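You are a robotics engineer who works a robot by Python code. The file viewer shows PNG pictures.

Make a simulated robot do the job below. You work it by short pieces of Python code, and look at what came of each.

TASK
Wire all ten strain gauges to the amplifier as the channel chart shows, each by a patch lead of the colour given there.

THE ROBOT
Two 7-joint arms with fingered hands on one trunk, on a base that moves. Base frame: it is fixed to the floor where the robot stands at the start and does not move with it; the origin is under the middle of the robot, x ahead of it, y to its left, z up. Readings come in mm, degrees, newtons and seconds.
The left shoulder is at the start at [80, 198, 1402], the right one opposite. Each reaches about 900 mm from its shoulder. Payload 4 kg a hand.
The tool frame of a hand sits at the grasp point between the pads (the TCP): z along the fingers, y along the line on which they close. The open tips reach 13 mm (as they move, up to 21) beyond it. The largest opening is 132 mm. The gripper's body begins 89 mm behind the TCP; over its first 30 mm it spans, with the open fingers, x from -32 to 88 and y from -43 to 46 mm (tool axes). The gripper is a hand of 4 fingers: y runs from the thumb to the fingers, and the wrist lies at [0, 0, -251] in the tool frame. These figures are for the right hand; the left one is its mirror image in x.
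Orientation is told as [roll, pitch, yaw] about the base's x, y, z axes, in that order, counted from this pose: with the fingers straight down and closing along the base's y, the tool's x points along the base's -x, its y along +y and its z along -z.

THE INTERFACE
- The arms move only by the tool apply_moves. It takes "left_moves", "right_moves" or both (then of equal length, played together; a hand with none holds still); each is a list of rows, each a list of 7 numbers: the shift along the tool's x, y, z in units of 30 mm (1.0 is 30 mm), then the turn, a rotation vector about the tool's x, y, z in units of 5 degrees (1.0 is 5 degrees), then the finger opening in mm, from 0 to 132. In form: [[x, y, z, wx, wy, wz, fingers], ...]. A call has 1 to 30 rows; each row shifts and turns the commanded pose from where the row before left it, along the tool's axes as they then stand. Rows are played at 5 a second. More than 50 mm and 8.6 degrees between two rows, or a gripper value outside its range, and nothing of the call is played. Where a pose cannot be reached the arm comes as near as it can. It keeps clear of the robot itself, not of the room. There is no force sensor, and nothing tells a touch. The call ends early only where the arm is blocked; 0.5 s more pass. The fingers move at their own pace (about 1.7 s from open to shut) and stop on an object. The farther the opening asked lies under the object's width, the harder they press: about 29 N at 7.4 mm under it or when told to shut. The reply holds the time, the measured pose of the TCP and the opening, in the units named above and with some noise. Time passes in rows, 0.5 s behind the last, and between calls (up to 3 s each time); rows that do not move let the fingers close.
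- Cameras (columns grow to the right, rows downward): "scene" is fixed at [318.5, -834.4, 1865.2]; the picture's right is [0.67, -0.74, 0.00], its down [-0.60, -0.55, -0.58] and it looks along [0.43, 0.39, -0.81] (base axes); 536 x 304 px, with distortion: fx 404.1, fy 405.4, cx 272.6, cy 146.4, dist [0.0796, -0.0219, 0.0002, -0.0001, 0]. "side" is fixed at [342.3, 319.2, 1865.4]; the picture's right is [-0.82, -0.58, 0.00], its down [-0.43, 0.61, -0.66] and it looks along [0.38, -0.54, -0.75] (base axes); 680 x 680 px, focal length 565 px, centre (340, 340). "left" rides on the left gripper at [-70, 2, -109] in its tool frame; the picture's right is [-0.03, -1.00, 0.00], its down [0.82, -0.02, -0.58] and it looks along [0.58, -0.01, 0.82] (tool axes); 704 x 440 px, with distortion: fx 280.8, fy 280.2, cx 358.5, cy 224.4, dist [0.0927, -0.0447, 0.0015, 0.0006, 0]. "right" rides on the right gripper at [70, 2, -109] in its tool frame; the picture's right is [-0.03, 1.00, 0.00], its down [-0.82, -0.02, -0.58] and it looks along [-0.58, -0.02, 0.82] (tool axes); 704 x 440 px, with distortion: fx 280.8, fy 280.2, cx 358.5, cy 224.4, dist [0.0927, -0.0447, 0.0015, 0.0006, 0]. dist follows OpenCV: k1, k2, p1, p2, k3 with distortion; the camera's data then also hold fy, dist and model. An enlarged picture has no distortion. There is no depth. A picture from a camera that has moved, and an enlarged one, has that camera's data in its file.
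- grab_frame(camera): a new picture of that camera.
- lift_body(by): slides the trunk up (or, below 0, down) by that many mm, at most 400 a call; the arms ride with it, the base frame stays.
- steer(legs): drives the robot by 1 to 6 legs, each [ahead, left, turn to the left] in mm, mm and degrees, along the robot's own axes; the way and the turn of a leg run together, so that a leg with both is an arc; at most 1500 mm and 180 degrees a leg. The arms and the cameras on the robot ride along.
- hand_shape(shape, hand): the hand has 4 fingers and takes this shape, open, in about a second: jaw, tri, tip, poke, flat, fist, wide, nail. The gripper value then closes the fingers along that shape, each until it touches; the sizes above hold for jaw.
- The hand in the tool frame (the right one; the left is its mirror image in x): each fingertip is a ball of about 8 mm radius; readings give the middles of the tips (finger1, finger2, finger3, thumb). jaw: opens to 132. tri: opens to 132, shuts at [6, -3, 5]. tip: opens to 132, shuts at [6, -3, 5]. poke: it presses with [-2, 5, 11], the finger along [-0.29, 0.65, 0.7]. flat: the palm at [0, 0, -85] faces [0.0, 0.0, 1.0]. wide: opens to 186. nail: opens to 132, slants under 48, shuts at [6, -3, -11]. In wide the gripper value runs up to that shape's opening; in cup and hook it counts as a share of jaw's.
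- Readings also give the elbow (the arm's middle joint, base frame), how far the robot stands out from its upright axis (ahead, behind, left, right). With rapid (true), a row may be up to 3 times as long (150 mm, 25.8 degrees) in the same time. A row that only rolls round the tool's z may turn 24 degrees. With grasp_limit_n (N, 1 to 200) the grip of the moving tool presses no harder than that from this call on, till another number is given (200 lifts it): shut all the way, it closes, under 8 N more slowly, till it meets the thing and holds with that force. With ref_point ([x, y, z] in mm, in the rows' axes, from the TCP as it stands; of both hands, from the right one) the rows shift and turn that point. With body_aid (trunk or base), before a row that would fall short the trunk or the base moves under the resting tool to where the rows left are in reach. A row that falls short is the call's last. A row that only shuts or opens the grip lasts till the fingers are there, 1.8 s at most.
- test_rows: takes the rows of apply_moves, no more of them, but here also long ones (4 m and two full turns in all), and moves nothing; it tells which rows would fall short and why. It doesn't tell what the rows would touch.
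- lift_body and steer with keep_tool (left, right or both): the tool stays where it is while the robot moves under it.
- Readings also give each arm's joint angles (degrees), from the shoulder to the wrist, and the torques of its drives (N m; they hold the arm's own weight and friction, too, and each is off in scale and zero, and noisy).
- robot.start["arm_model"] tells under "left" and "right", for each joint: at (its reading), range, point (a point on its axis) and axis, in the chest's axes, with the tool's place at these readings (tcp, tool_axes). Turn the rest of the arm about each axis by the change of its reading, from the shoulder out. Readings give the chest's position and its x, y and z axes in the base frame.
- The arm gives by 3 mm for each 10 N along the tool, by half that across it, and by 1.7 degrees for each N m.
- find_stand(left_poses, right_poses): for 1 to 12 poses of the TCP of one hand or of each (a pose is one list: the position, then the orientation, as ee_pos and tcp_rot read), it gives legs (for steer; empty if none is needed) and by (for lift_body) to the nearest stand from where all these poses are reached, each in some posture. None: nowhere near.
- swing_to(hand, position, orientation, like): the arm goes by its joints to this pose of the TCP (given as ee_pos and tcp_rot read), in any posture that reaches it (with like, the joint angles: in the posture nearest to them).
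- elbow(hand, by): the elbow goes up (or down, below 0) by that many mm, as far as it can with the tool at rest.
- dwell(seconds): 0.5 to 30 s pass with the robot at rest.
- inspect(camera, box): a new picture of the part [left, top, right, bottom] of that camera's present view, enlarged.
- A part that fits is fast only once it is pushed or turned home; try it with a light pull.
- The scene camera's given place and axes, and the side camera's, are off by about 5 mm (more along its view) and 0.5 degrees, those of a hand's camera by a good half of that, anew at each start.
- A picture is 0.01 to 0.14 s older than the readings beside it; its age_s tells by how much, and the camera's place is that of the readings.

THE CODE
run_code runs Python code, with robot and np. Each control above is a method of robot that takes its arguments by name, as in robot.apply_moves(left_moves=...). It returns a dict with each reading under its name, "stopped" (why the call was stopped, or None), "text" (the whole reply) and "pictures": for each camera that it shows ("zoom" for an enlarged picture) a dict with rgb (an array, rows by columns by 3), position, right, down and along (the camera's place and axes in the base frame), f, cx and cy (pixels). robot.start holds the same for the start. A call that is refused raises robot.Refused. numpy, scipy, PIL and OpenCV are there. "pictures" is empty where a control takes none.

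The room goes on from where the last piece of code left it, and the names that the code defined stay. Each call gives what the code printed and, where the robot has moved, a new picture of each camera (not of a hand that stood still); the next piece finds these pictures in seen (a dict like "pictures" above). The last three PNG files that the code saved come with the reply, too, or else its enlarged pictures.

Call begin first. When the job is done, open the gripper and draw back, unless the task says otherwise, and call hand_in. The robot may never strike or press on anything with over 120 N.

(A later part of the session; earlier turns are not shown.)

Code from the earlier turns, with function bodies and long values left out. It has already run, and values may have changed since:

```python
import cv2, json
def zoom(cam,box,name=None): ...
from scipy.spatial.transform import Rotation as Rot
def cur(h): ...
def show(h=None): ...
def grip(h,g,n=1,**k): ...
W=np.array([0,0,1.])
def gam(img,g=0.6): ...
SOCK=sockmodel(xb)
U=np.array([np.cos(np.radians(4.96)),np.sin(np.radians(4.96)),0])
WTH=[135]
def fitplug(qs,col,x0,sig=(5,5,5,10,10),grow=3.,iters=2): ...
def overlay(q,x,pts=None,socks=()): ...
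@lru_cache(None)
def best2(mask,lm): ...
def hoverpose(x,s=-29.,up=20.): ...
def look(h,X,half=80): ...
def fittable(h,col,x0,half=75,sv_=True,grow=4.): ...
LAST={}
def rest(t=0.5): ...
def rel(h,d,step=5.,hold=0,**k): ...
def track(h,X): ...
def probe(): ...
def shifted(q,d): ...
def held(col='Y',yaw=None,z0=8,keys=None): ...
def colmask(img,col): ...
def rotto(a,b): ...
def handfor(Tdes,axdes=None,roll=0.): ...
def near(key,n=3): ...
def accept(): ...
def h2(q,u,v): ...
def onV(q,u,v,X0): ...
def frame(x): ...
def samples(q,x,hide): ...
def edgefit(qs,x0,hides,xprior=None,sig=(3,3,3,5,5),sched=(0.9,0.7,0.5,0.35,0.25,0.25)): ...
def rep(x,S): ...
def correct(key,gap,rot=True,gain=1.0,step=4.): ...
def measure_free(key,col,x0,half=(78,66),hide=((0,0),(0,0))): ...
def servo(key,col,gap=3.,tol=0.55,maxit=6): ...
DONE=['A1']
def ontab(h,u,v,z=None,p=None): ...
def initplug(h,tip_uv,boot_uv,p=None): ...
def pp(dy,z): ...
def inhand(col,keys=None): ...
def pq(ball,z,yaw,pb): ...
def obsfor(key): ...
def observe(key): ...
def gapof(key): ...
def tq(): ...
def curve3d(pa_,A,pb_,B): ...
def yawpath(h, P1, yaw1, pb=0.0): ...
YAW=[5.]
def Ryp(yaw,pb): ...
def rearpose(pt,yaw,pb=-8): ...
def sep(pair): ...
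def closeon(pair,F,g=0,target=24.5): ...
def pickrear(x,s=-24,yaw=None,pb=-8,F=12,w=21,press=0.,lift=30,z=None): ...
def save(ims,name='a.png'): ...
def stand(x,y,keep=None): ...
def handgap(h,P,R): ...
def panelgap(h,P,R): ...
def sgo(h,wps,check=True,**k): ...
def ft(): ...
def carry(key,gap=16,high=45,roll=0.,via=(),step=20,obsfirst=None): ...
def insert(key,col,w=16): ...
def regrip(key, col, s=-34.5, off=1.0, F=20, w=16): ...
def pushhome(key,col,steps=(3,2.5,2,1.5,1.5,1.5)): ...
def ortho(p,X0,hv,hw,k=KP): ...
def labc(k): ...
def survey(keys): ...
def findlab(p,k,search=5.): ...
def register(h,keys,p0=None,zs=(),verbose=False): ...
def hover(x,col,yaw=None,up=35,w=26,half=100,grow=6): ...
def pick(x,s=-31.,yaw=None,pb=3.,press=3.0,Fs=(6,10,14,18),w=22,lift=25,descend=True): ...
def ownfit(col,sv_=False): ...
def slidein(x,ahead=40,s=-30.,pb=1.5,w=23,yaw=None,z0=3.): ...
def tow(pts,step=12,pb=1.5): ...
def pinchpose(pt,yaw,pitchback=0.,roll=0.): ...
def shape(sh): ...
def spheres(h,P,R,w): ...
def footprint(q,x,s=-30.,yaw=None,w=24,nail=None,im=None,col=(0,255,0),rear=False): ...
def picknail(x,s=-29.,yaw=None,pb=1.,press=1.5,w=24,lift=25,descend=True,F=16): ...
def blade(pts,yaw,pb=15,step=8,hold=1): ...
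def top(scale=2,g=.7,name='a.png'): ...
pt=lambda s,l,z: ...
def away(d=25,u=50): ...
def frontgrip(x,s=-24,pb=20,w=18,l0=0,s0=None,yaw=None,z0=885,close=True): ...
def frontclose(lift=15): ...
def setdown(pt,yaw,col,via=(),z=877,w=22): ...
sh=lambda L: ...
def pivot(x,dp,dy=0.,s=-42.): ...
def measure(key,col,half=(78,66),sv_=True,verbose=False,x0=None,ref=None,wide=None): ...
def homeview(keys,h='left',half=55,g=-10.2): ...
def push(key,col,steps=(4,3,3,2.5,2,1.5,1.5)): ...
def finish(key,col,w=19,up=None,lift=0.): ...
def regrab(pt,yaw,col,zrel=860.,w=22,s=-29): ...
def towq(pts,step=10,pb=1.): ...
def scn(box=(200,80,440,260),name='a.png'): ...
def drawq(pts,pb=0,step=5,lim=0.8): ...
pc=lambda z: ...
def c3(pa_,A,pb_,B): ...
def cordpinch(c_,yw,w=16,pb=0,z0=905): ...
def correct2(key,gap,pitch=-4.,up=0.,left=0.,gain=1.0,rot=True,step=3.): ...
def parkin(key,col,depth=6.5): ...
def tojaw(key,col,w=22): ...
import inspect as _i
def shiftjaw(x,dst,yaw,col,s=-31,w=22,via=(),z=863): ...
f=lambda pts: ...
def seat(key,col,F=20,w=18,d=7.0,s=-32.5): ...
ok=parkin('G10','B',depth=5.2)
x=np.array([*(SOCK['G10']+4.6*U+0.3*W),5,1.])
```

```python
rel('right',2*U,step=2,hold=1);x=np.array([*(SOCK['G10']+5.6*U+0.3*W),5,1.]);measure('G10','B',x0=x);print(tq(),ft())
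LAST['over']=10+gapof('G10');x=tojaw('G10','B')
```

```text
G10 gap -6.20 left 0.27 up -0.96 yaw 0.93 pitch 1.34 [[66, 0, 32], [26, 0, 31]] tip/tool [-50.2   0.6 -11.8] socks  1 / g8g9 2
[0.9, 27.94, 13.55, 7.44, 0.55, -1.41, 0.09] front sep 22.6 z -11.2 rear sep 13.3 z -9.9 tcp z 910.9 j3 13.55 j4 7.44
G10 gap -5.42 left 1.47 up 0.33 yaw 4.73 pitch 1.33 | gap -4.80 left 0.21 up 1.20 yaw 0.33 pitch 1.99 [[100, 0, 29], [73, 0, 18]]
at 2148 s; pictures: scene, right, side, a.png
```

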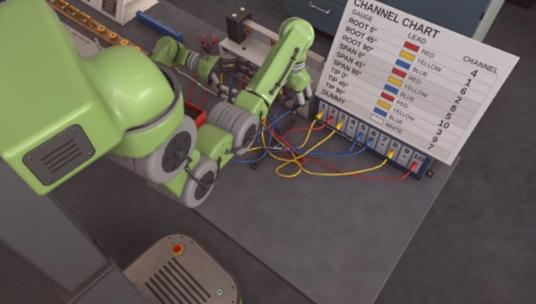

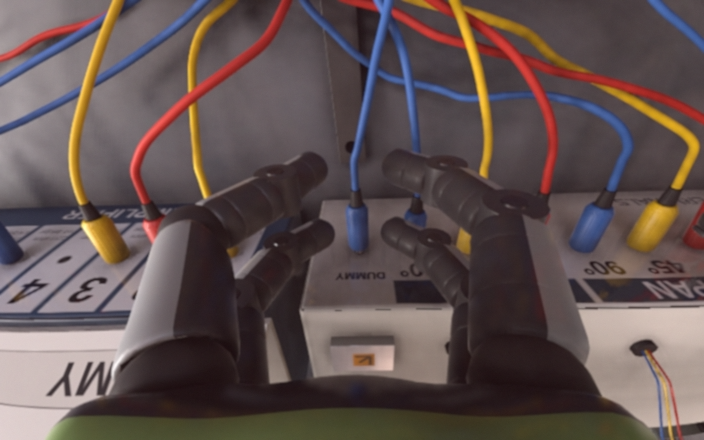

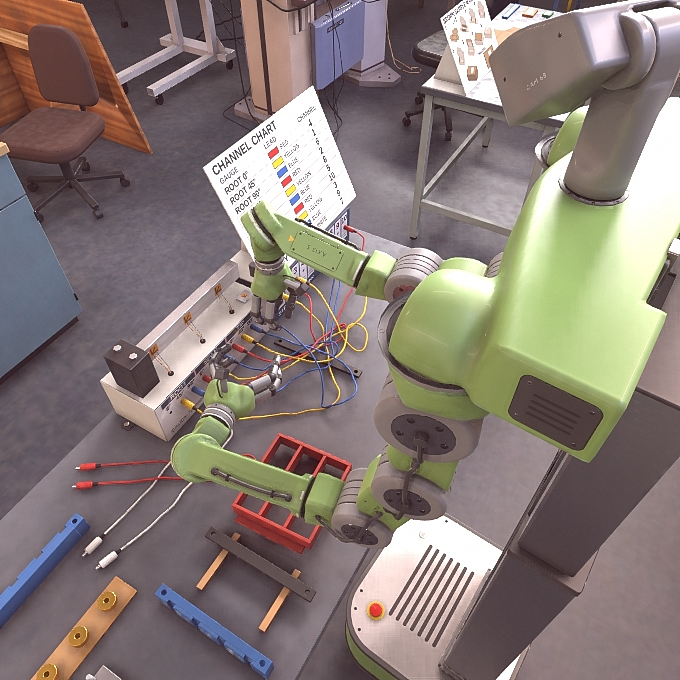

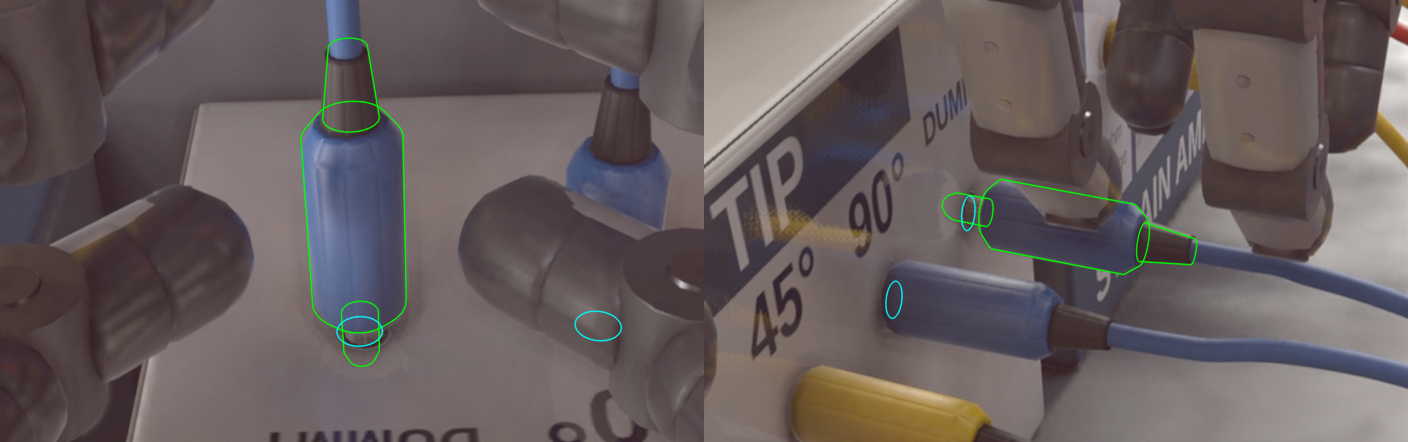

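```python
grip('right',19,2);regrip('G10','B',s=-32.5,F=20); i0=LAST['ims']
rel('right',-8*U,step=2,hold=1);print(tq(),ft())
rel('right',-12*U,step=3,hold=2);measure('G10','B');print(tq(),ft());save(i0,'b.png')
```

```text
G10 gap -5.33 left -1.99 up 1.96 yaw 0.01 pitch 4.89 | gap -5.21 left -0.15 up 1.57 yaw 0.34 pitch 2.88 [[103, 0, 29], [14, 0, 29]]
  pinch in tool [-18.61  -0.1    6.67]
   front sep 22.6 z 5.0 rear sep 15.7 z 7.1 tcp z 922.4 j3 11.61 j4 5.28
G10 gap -4.71 left 0.13 up 1.01 yaw 0.02 pitch 1.11 [[64, 0, 31], [34, 3, 24]] tip/tool [-50.8  -0.5   4.2] socks  5 / g8g9 2
[-0.06, 20.8, 11.72, 5.11, 0.02, 0.17, -0.06] front sep 22.6 z 5.0 rear sep 15.7 z 7.1 tcp z 922.5 j3 11.72 j4 5.11
G10 gap 14.24 left -1.52 up 1.40 yaw -0.51 pitch 2.13 [[66, 16, 24], [20, 14, 33]] tip/tool [-51.4  -0.9   4.4] socks G10 7 / g9G10g10 4
[0.12, 20.51, 11.26, 4.93, 0.03, 0.15, -0.02] front sep 22.6 z 5.0 rear sep 15.7 z 7.1 tcp z 923.5 j3 11.26 j4 4.93
at 2157 s; pictures: scene, right, side, a.png, b.png
```

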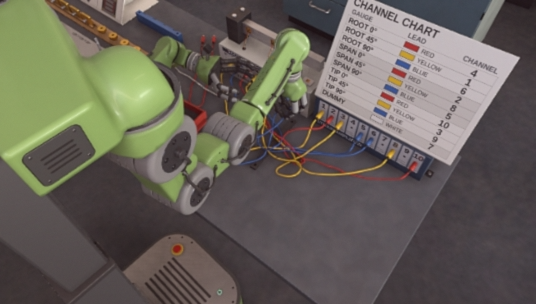

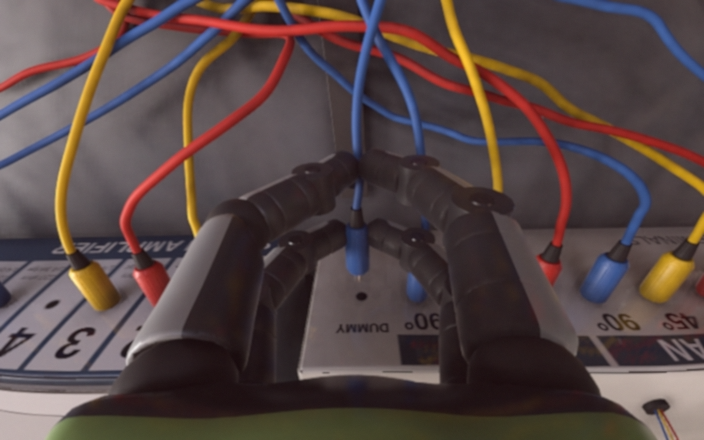

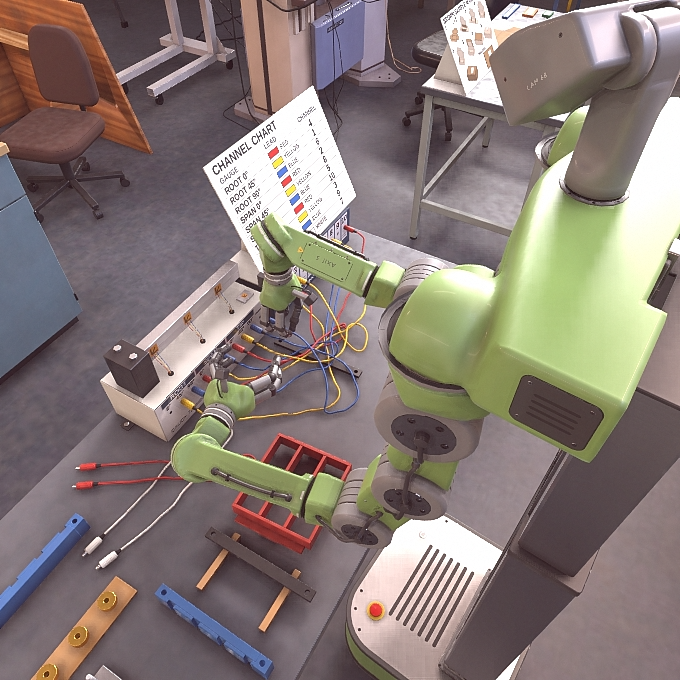

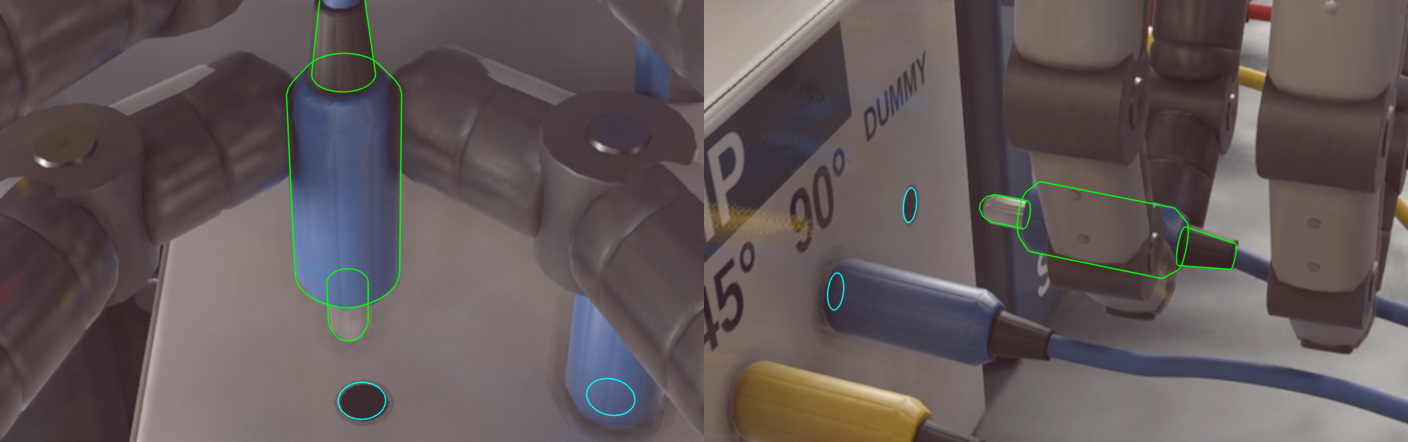

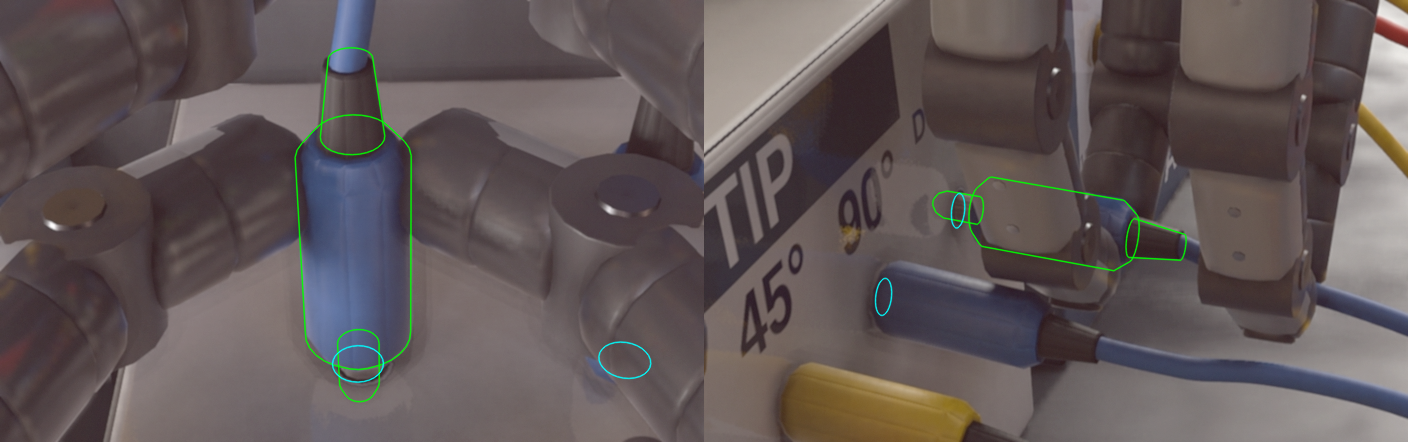

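```python
accept();P,R=cur('right');sgo('right',[(P-30*U+55*W,R)],step=10,hold=0)
def towj(pts,step=8,lim=0.6):
    for p in pts:
        sgo('right',[handfor(np.array(p,float),roll=0)],step=step,hold=1);print(p,f"sep {sep('front'):.1f}/{sep('rear'):.1f}",tq())
        if np.hypot(tq()[4],tq()[5])>lim or sep('front')<18: print('stop');return False
    return True
towj([(965,-400,985),(970,-480,985)])
stand(447,-330,keep='both')
towj([(975,-550,980),(980,-610,970)])
z1=zoom('side',[240,230,420,410]);z2=zoom('scene',[230,70,430,210]);save([z1['rgb'],z2['rgb']])
```

```text
(965, -400, 985) sep 22.6/15.7 [0.11, 17.01, 11.6, 4.63, -0.05, 0.12, 0.0]
(970, -480, 985) sep 22.6/15.7 [-0.23, 17.53, 11.16, 4.95, -0.05, 0.16, 0.03]
base [451.6, -331.9, -0.2]
(975, -550, 980) sep 22.6/15.7 [-0.04, 13.37, 11.26, 4.96, -0.08, 0.02, -0.03]
(980, -610, 970) sep 22.6/15.7 [0.68, 13.54, 11.86, 5.74, 0.13, -0.01, -0.04]
at 2172 s; pictures: scene, right, side, a.png
```

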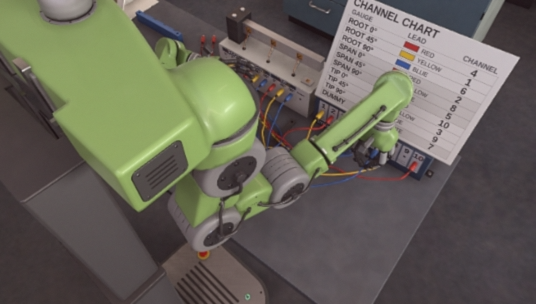

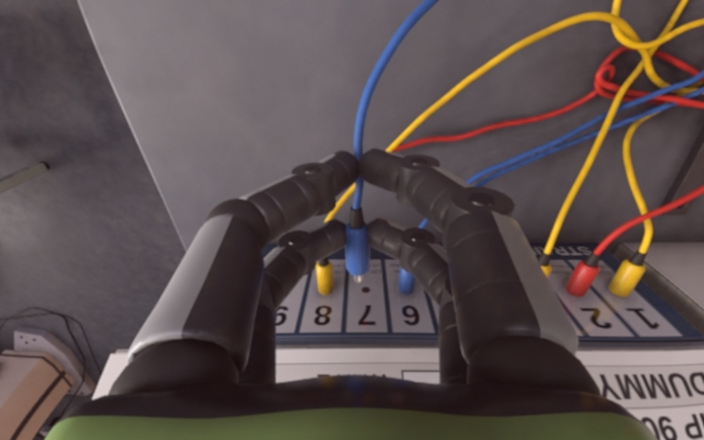

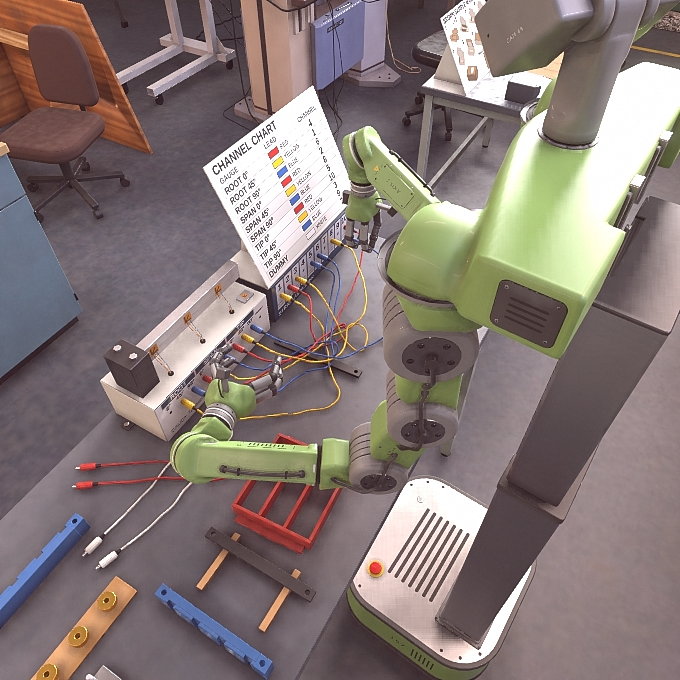

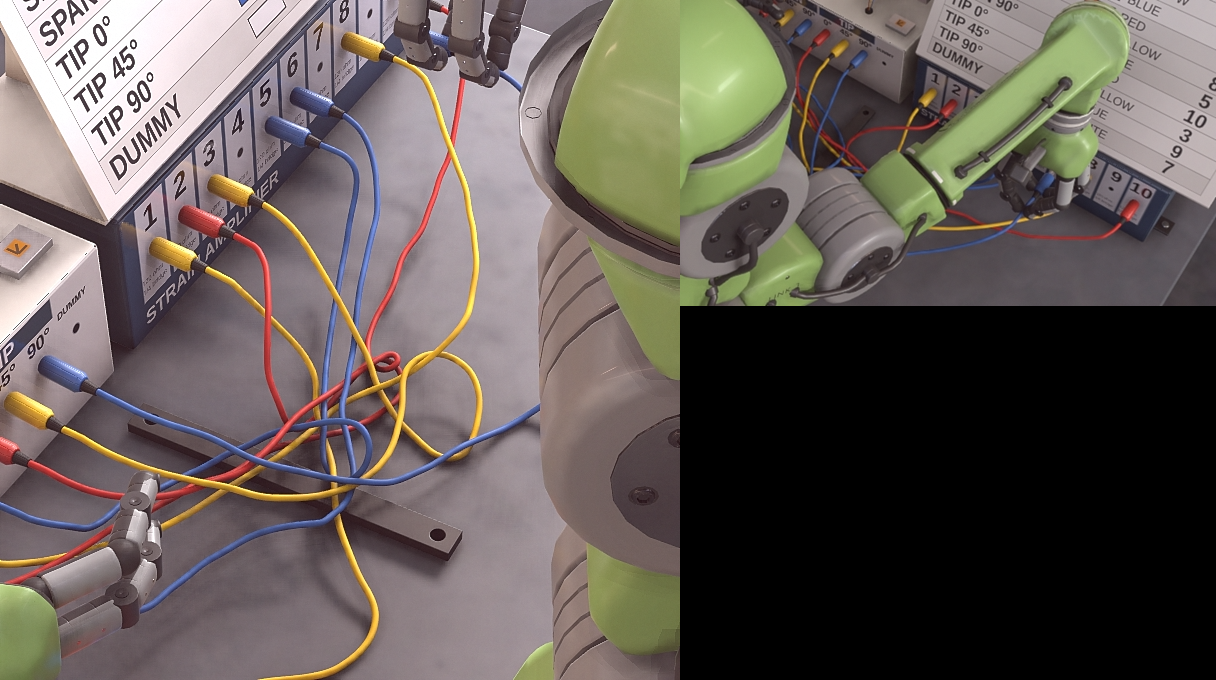

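```python
stand(447,-370,keep='both')
carry('A9',roll=0,high=35,obsfirst=False,step=10); print(tq()); measure('A9','B')
```

```text
base [440.6, -369.6, -0.4]
left [943.4, -529.2, 974.6] [-0.3, -82.2, -70.0] w 91.1 q [-20.3, -2.3, 9.2, 86.8, 93.0, -59.7, 27.0] el [568.3, -185.2, 1026.4]
base [440.6, -369.6, -0.4] chest [445.0, -369.0, 1356.4] t 2180.3
front sep 22.6 z 5.0 rear sep 15.7 z 7.1 tcp z 925.0 j3 11.66 j4 5.76
[-0.59, 17.52, 11.66, 5.76, -0.02, 0.1, 0.01]
A9 gap 16.28 left 1.81 up 0.80 yaw 0.83 pitch 0.63 [[60, 18, 17], [24, 19, 19]] tip/tool [-51.5  -0.9   4.3] socks A9 7 / A7a8A9a9 7
at 2182 s; pictures: scene, right, left, side, a.png
```

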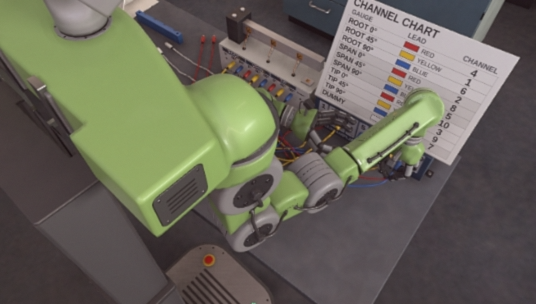

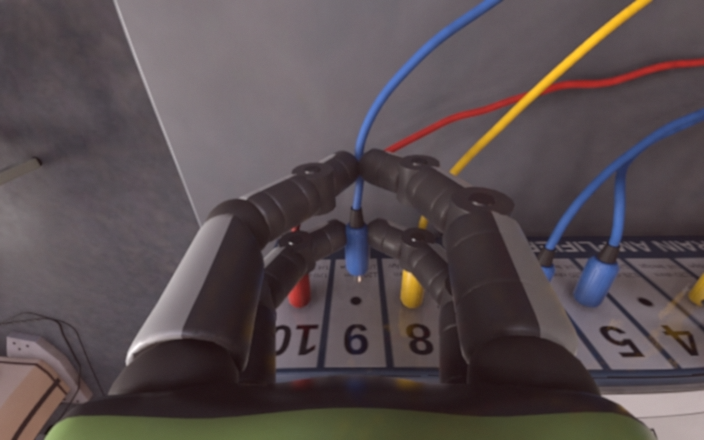

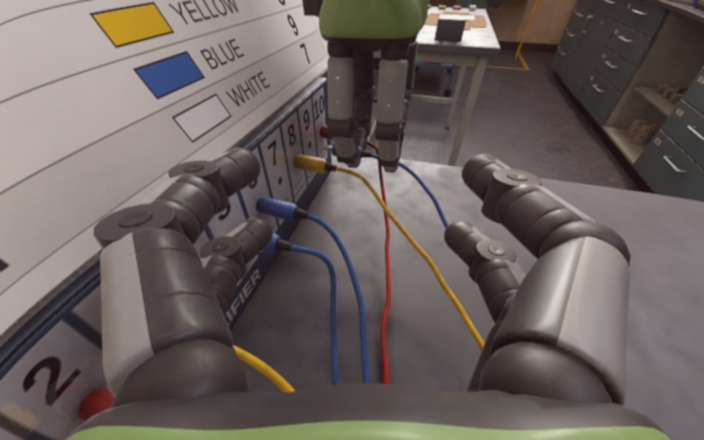

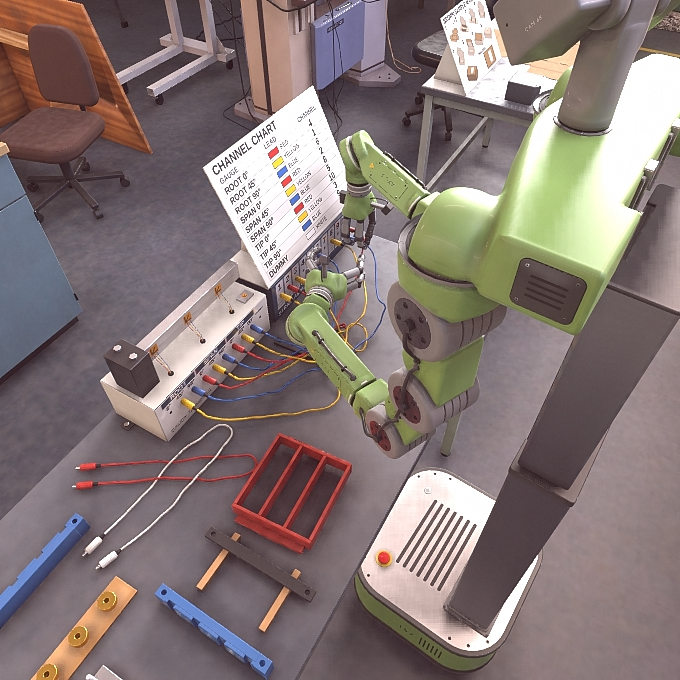

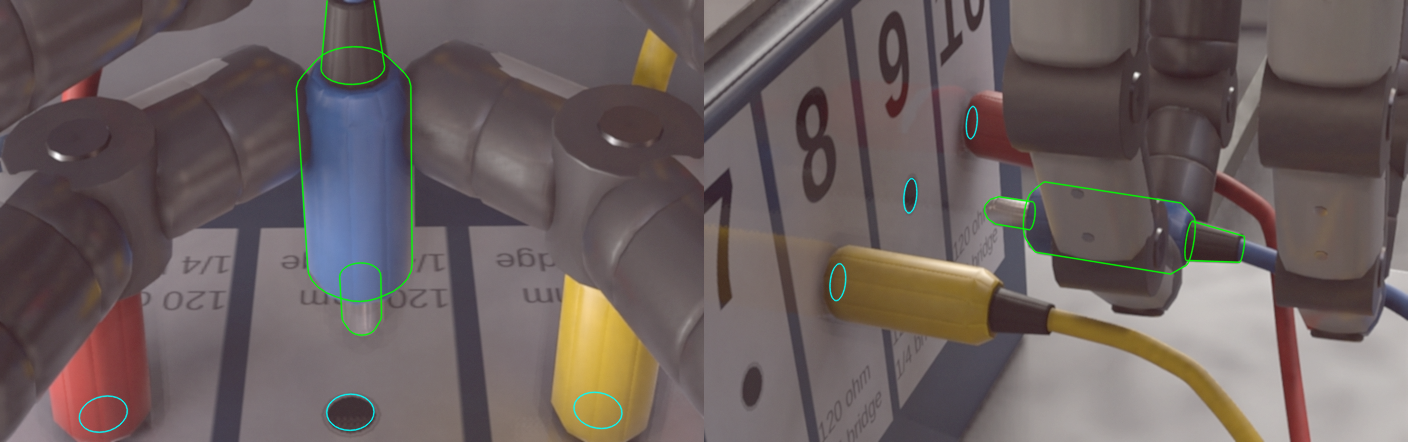

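```python
print(insert('A9','B',w=18)); print(DONE)
```

```text
A9 gap 7.33 left 0.89 up -0.02 yaw 1.96 pitch 1.48 [[58, 15, 15], [34, 23, 18]] tip/tool [-51.4  -0.5   4.1] socks A9 7 / A7a8A9a9 6
A9 gap 3.02 left -0.85 up -0.35 yaw -1.40 pitch -0.63 [[64, 12, 22], [28, 18, 17]] tip/tool [-51.6  -0.8   4.2] socks A9 7 / A7a8A9 5
A9 gap 2.66 left -0.77 up 0.11 yaw -1.36 pitch -0.50 [[65, 13, 22], [27, 18, 19]] tip/tool [-51.6  -0.8   4.1] socks A9 6 / A7a8A9 5
A9 gap 2.46 left -0.02 up -0.13 yaw -2.41 pitch -0.85 [[65, 16, 31], [26, 15, 19]] tip/tool [-51.7  -1.1   4.3] socks A9 6 / A7a8A9 5
A9 gap -1.47 left -0.24 up 0.73 yaw -1.99 pitch -0.66 [[64, 2, 30], [30, 6, 18]] tip/tool [-51.1  -0.9   3.5] socks  5 / A7a7a8 4
    cmd 4.0 j2 21.5 j6 -0.49 j1 0.0 sep 22.6
A9 gap -3.96 left -0.31 up 0.59 yaw -1.75 pitch -0.42 [[66, 0, 31], [24, 1, 29]] tip/tool [-51.4  -0.8   3.8] socks  5 / A7a7a8 4
    cmd 7.0 j2 23.4 j6 -0.70 j1 -0.4 sep 22.6
A9 gap -5.84 left -0.15 up 0.68 yaw -1.87 pitch 0.04 [[61, 0, 35], [16, 0, 32]] tip/tool [-51.3  -0.8   3.4] socks  4 / A7a7a8 5
    cmd 10.0 j2 25.6 j6 -1.39 j1 -1.4 sep 22.6
A9 gap -8.43 left -0.14 up 0.65 yaw -1.74 pitch 0.09 [[66, 0, 31], [23, 0, 28]] tip/tool [-50.9  -0.7   3.3] socks  4 / A7a8 4
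    cmd 12.5 j2 23.6 j6 -1.02 j1 -1.1 sep 22.6
A9 gap -10.08 left -0.22 up 0.52 yaw -2.16 pitch -0.18 [[65, 0, 34], [20, 0, 32]] tip/tool [-51.1  -1.1   3.6] socks  4 / A7a8 4
    cmd 14.5 j2 25.6 j6 -1.26 j1 -0.8 sep 22.6
A9 gap -9.85 left -0.22 up 0.99 yaw -2.16 pitch -0.12 [[63, 0, 31], [19, 0, 34]] tip/tool [-51.7  -1.1   3.7] socks  4 / A7a7a8 4
   pull j6 0.76
   seat j6 -1.74
A9 gap -10.43 left 0.10 up 0.64 yaw -0.33 pitch 3.12 | gap -10.53 left -0.20 up -0.84 yaw -1.41 pitch -1.74 [[101, 0, 32], [52, 0, 29]]
True
['A1', 'G2', 'A2', 'A5', 'G4', 'G5', 'G6', 'G7', 'A10', 'A6', 'G3', 'A3', 'G8', 'A8', 'G9', 'A9']
at 2196 s; pictures: scene, right, side, a.png
```

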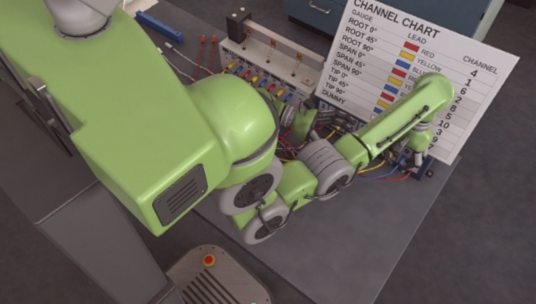

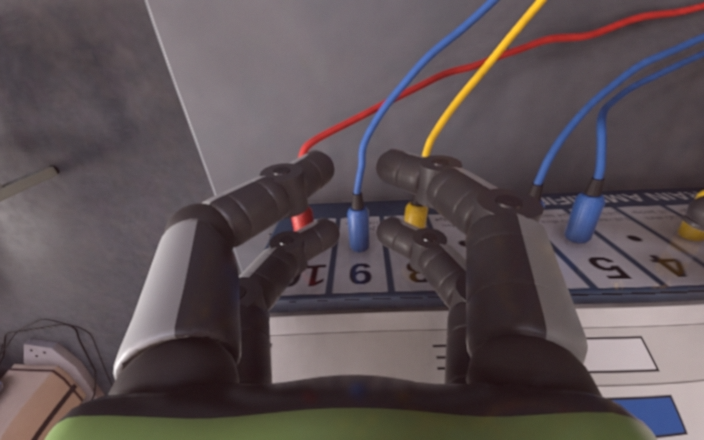

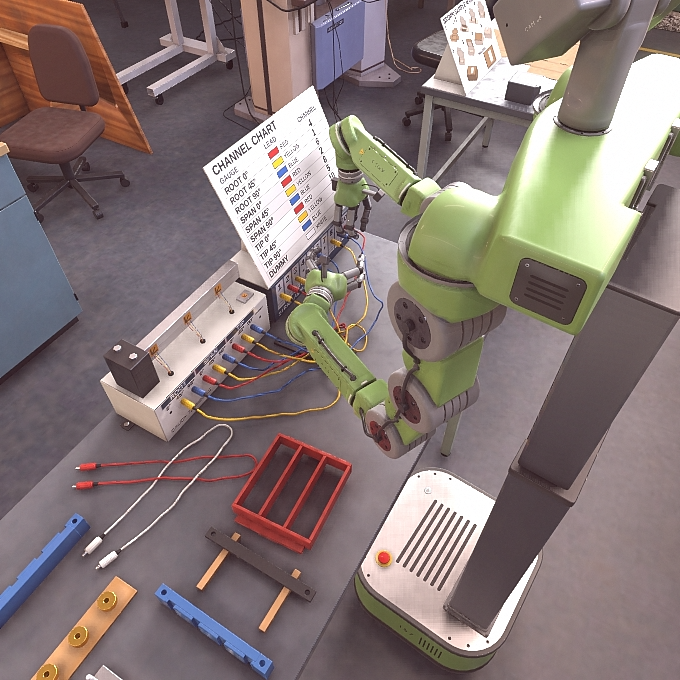

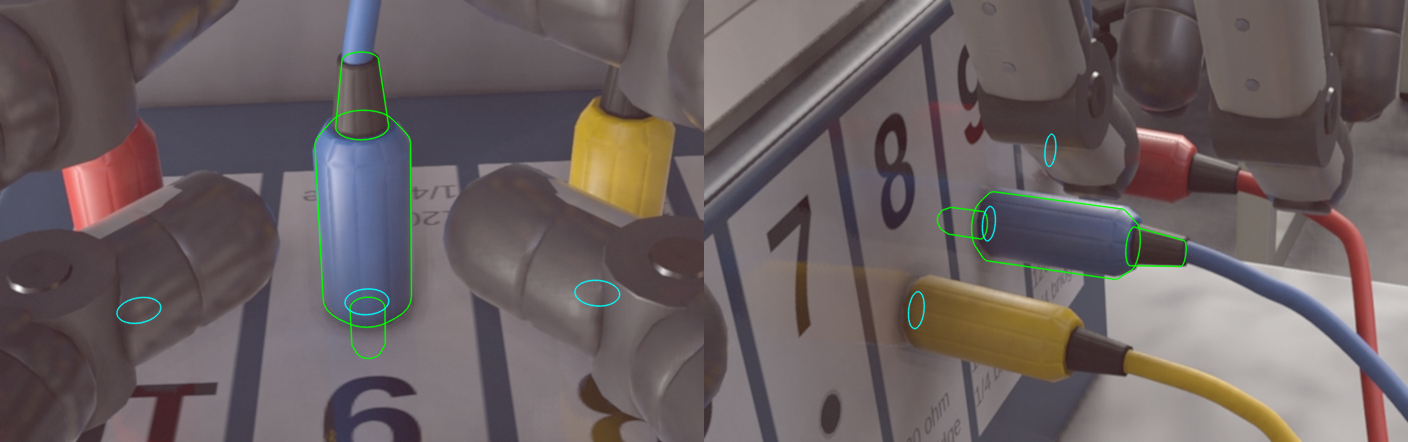

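```python
away(40,60)
P_,R_=obsfor('G10');P,R=cur('left');sgo('left',[(P-25*U+50*W,R),(P_-40*U+75*W,R_)],step=20,hold=0)
sgo('right',[pinchpose([900,-560,1030],5,0)],step=20,hold=0);shape('nail');grip('right',24,2)
stand(380,-200)
show('left');show('right')
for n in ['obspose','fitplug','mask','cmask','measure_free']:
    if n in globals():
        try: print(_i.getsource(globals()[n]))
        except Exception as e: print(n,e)
print(WTH)
```

```text
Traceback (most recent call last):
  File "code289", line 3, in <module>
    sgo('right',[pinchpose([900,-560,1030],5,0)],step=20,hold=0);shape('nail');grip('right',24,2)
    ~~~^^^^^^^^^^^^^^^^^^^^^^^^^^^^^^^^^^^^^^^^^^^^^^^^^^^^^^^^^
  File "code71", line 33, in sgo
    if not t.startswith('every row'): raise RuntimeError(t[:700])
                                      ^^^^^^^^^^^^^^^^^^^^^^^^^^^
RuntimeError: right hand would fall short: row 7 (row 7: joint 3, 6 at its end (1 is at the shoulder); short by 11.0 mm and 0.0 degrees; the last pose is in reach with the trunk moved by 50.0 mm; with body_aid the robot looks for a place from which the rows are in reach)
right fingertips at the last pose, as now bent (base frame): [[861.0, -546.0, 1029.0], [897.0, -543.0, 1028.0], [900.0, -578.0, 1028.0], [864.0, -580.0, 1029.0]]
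at 2203 s; pictures: scene, right, left, side
```

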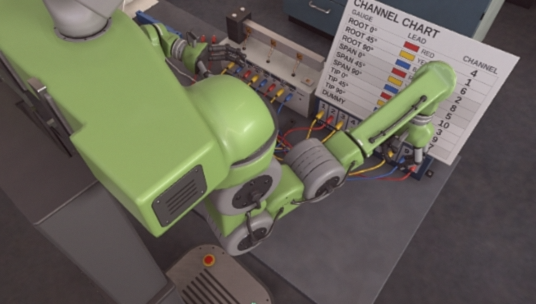

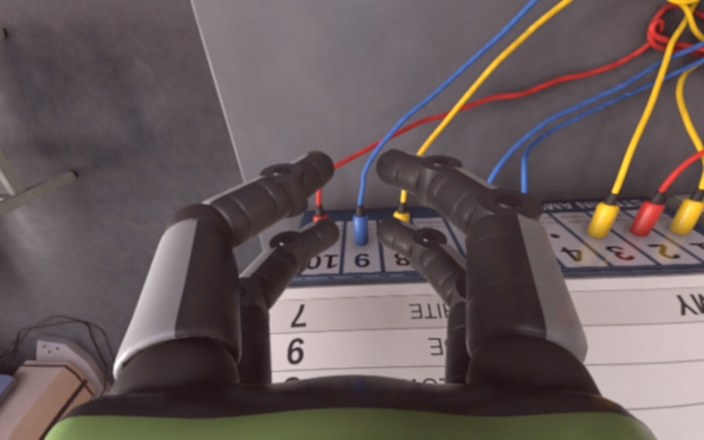

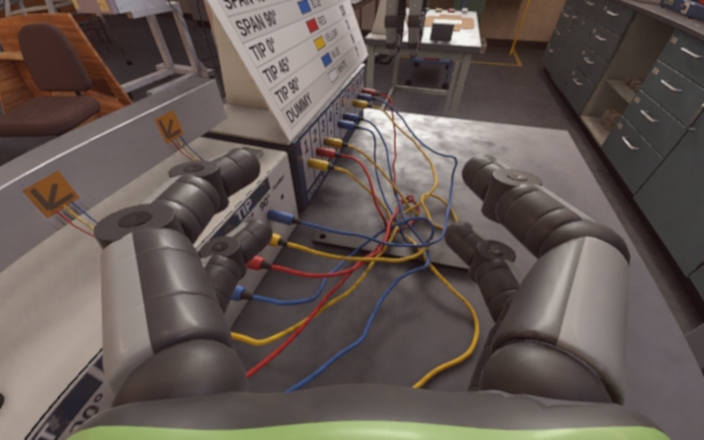

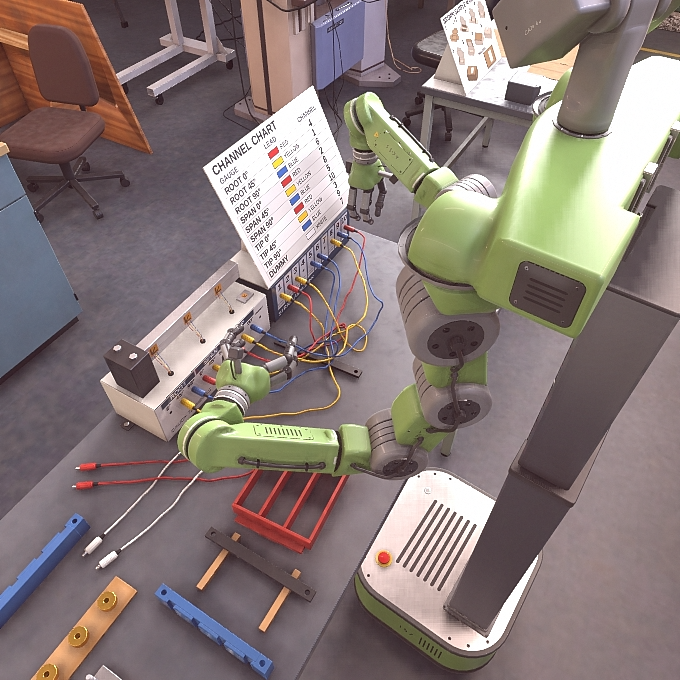

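```python
sgo('right',[pinchpose([915,-580,1005],5,0)],step=20,hold=0);shape('nail');grip('right',24,2)
sp=robot.start['pictures'];print({k:(v['position'],v['rgb'].shape) for k,v in sp.items()})
save([gam(sp['left']['rgb'],.7),cv2.resize(gam(zoom('scene',[0,0,260,150])['rgb'],.7),None,fx=1.3,fy=1.3)]);save([zoom('side',[0,380,340,680])['rgb']],'b.png')
print(WTH)
```

```text
{'scene': (array([ 318.5, -834.4, 1865.2]), (304, 536, 3)), 'right': (array([ 221.1, -441.7, 1154.5]), (440, 704, 3)), 'left': (array([ 526. ,  -45.4, 1109. ]), (440, 704, 3)), 'side': (array([ 342.3,  319.2, 1865.4]), (680, 680, 3))}
[135]
at 2209 s; pictures: scene, right, side, a.png, b.png
```

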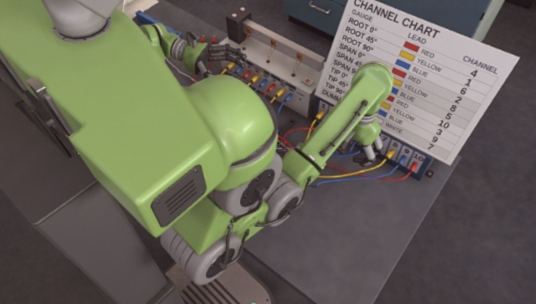

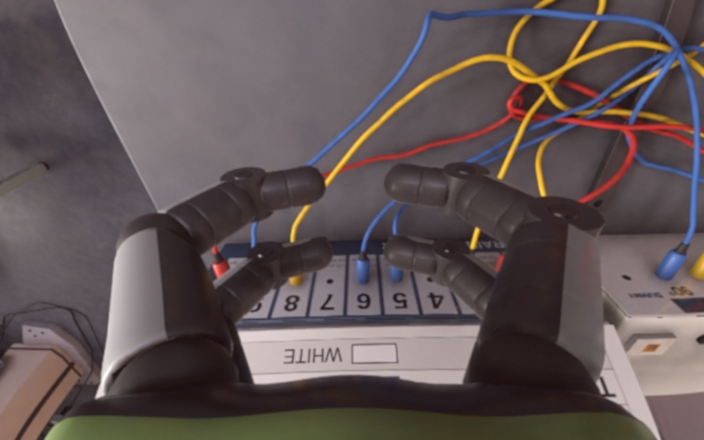

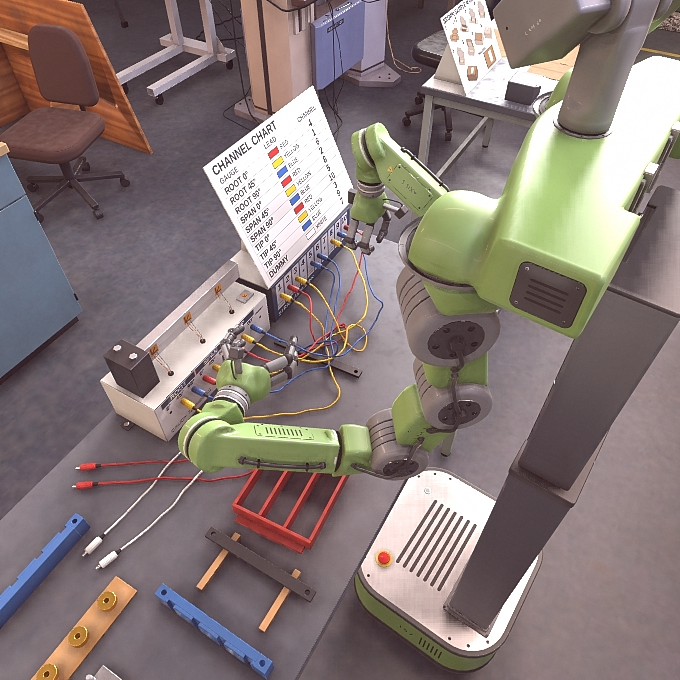

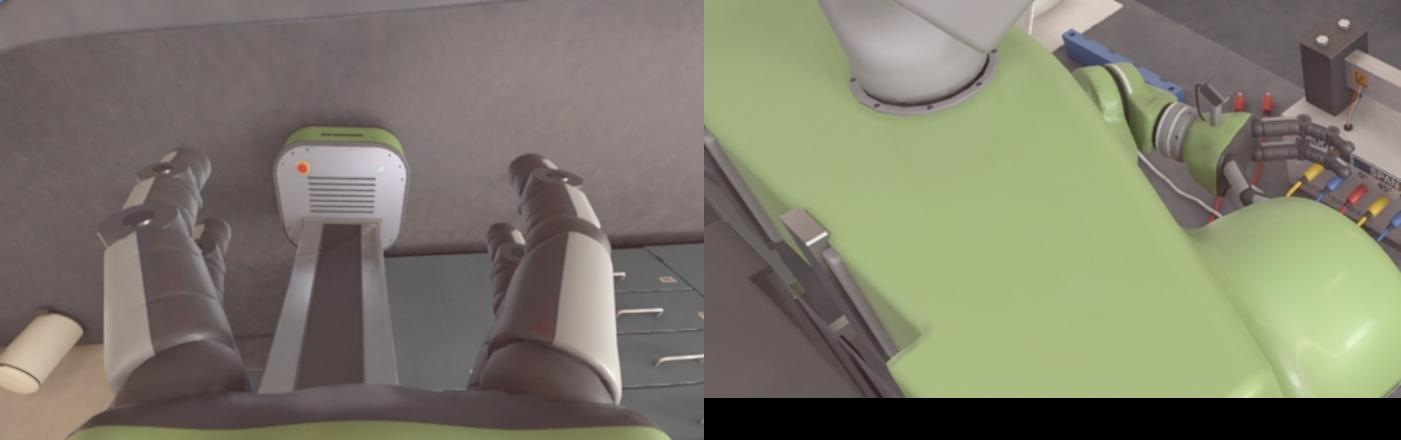

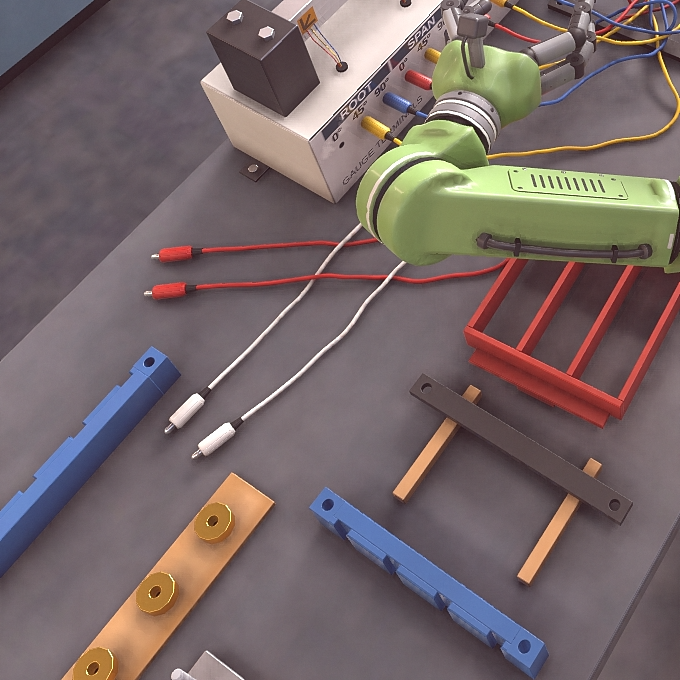

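```python
P,R=cur('left');sgo('left',[(P+[0,-100,20],R)],step=20,hold=1)
stand(400,-250,keep='left')
save([zoom('side',[130,410,270,510])['rgb']])
```

```text
base [397.7, -250.9, -0.1]
at 2214 s; pictures: scene, right, left, side, a.png
```

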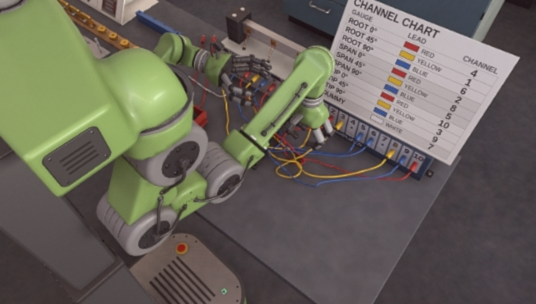

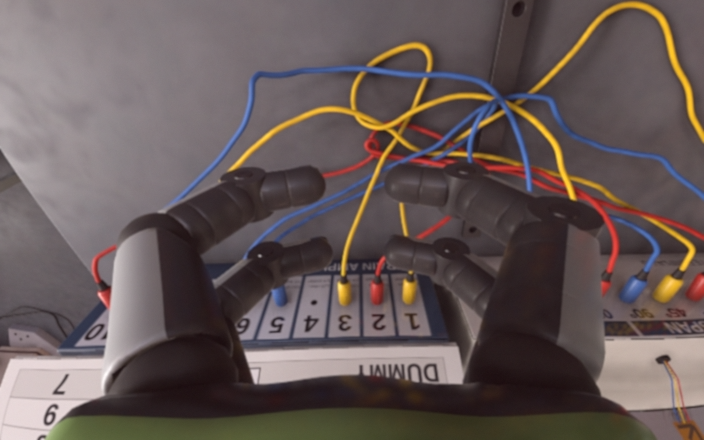

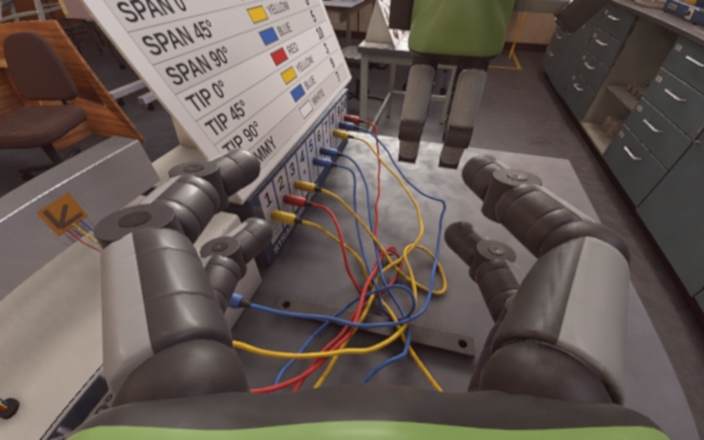

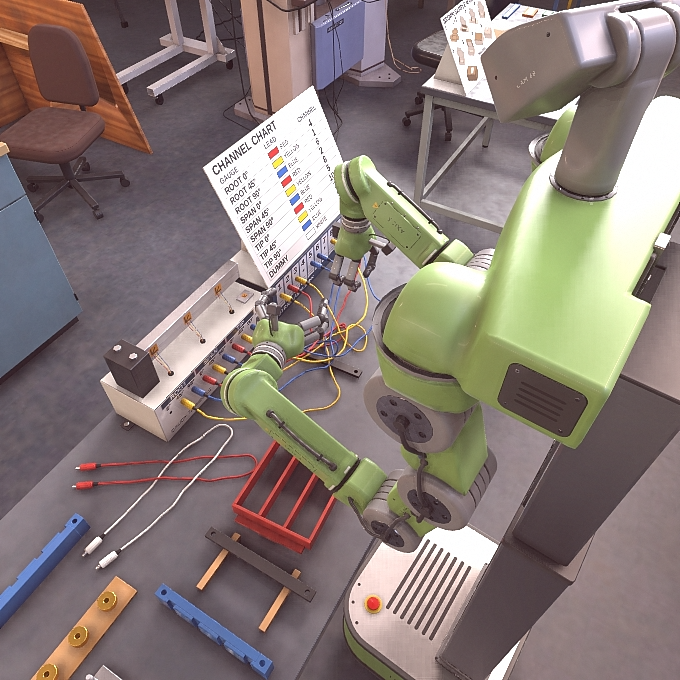

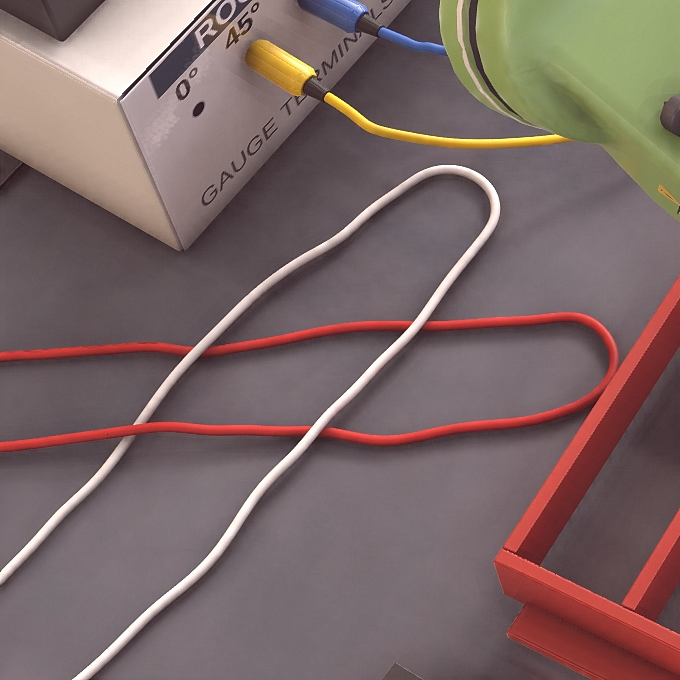

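```python
P,R=cur('left');sgo('left',[(np.array([830,-60,1090.]),R),(np.array([790,60,1100.]),R)],step=25,hold=0)
sgo('right',[pinchpose([890,-330,1015],30,-10),pinchpose([860,-240,1040],85,-25)],step=25,astep=8,hold=2);YAW[0]=85
q=top()
```

```text
Traceback (most recent call last):
  File "code292", line 1, in <module>
    P,R=cur('left');sgo('left',[(np.array([830,-60,1090.]),R),(np.array([790,60,1100.]),R)],step=25,hold=0)
                    ~~~^^^^^^^^^^^^^^^^^^^^^^^^^^^^^^^^^^^^^^^^^^^^^^^^^^^^^^^^^^^^^^^^^^^^^^^^^^^^^^^^^^^^
  File "code71", line 33, in sgo
    if not t.startswith('every row'): raise RuntimeError(t[:700])
                                      ^^^^^^^^^^^^^^^^^^^^^^^^^^^
RuntimeError: left hand would fall short: row 12, 13, 14, 15 (row 12: joint 5, 6 at its end (1 is at the shoulder); short by 19.0 mm and 0.0 degrees; the last pose is in reach with the trunk moved by -200.0 mm; with body_aid the robot looks for a place from which the rows are in reach)
left fingertips at the last pose, as now bent (base frame): [[841.0, 72.0, 1118.0], [840.0, 77.0, 1082.0], [741.0, 41.0, 1082.0], [742.0, 36.0, 1118.0]]
at 2214 s; pictures: scene, side
```

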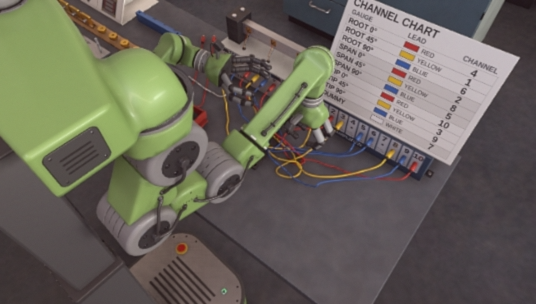

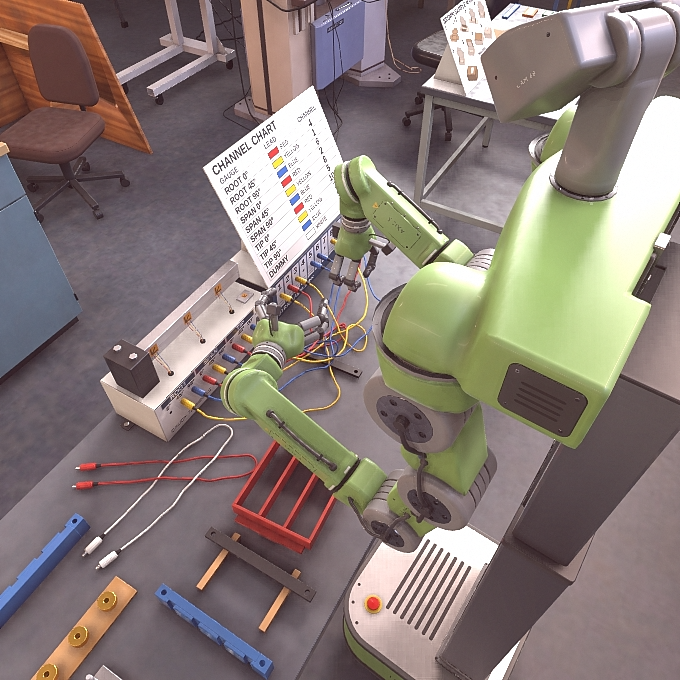

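```python
P,R=cur('left');Rz=lambda a:Rot.from_euler('z',a,degrees=True).as_matrix()
sgo('left',[(np.array([865,-80,1075.]),Rz(15)@R),(np.array([880,70,1075.]),Rz(40)@R)],step=25,hold=1);show('left')
sgo('right',[pinchpose([890,-330,1015],30,-10),pinchpose([860,-260,1030],85,-25)],step=25,astep=8,hold=2);YAW[0]=85
q=top()
```

```text
left [878.0, 70.9, 1074.7] [-0.8, -81.8, -29.1] w 91.1 q [53.8, -17.7, 25.5, 103.9, 113.3, -105.3, 55.7] el [483.3, -42.8, 1033.3]
base [397.7, -250.9, -0.1] chest [401.9, -247.4, 1354.4] t 2217.7
at 2221 s; pictures: scene, right, left, side, a.png
```

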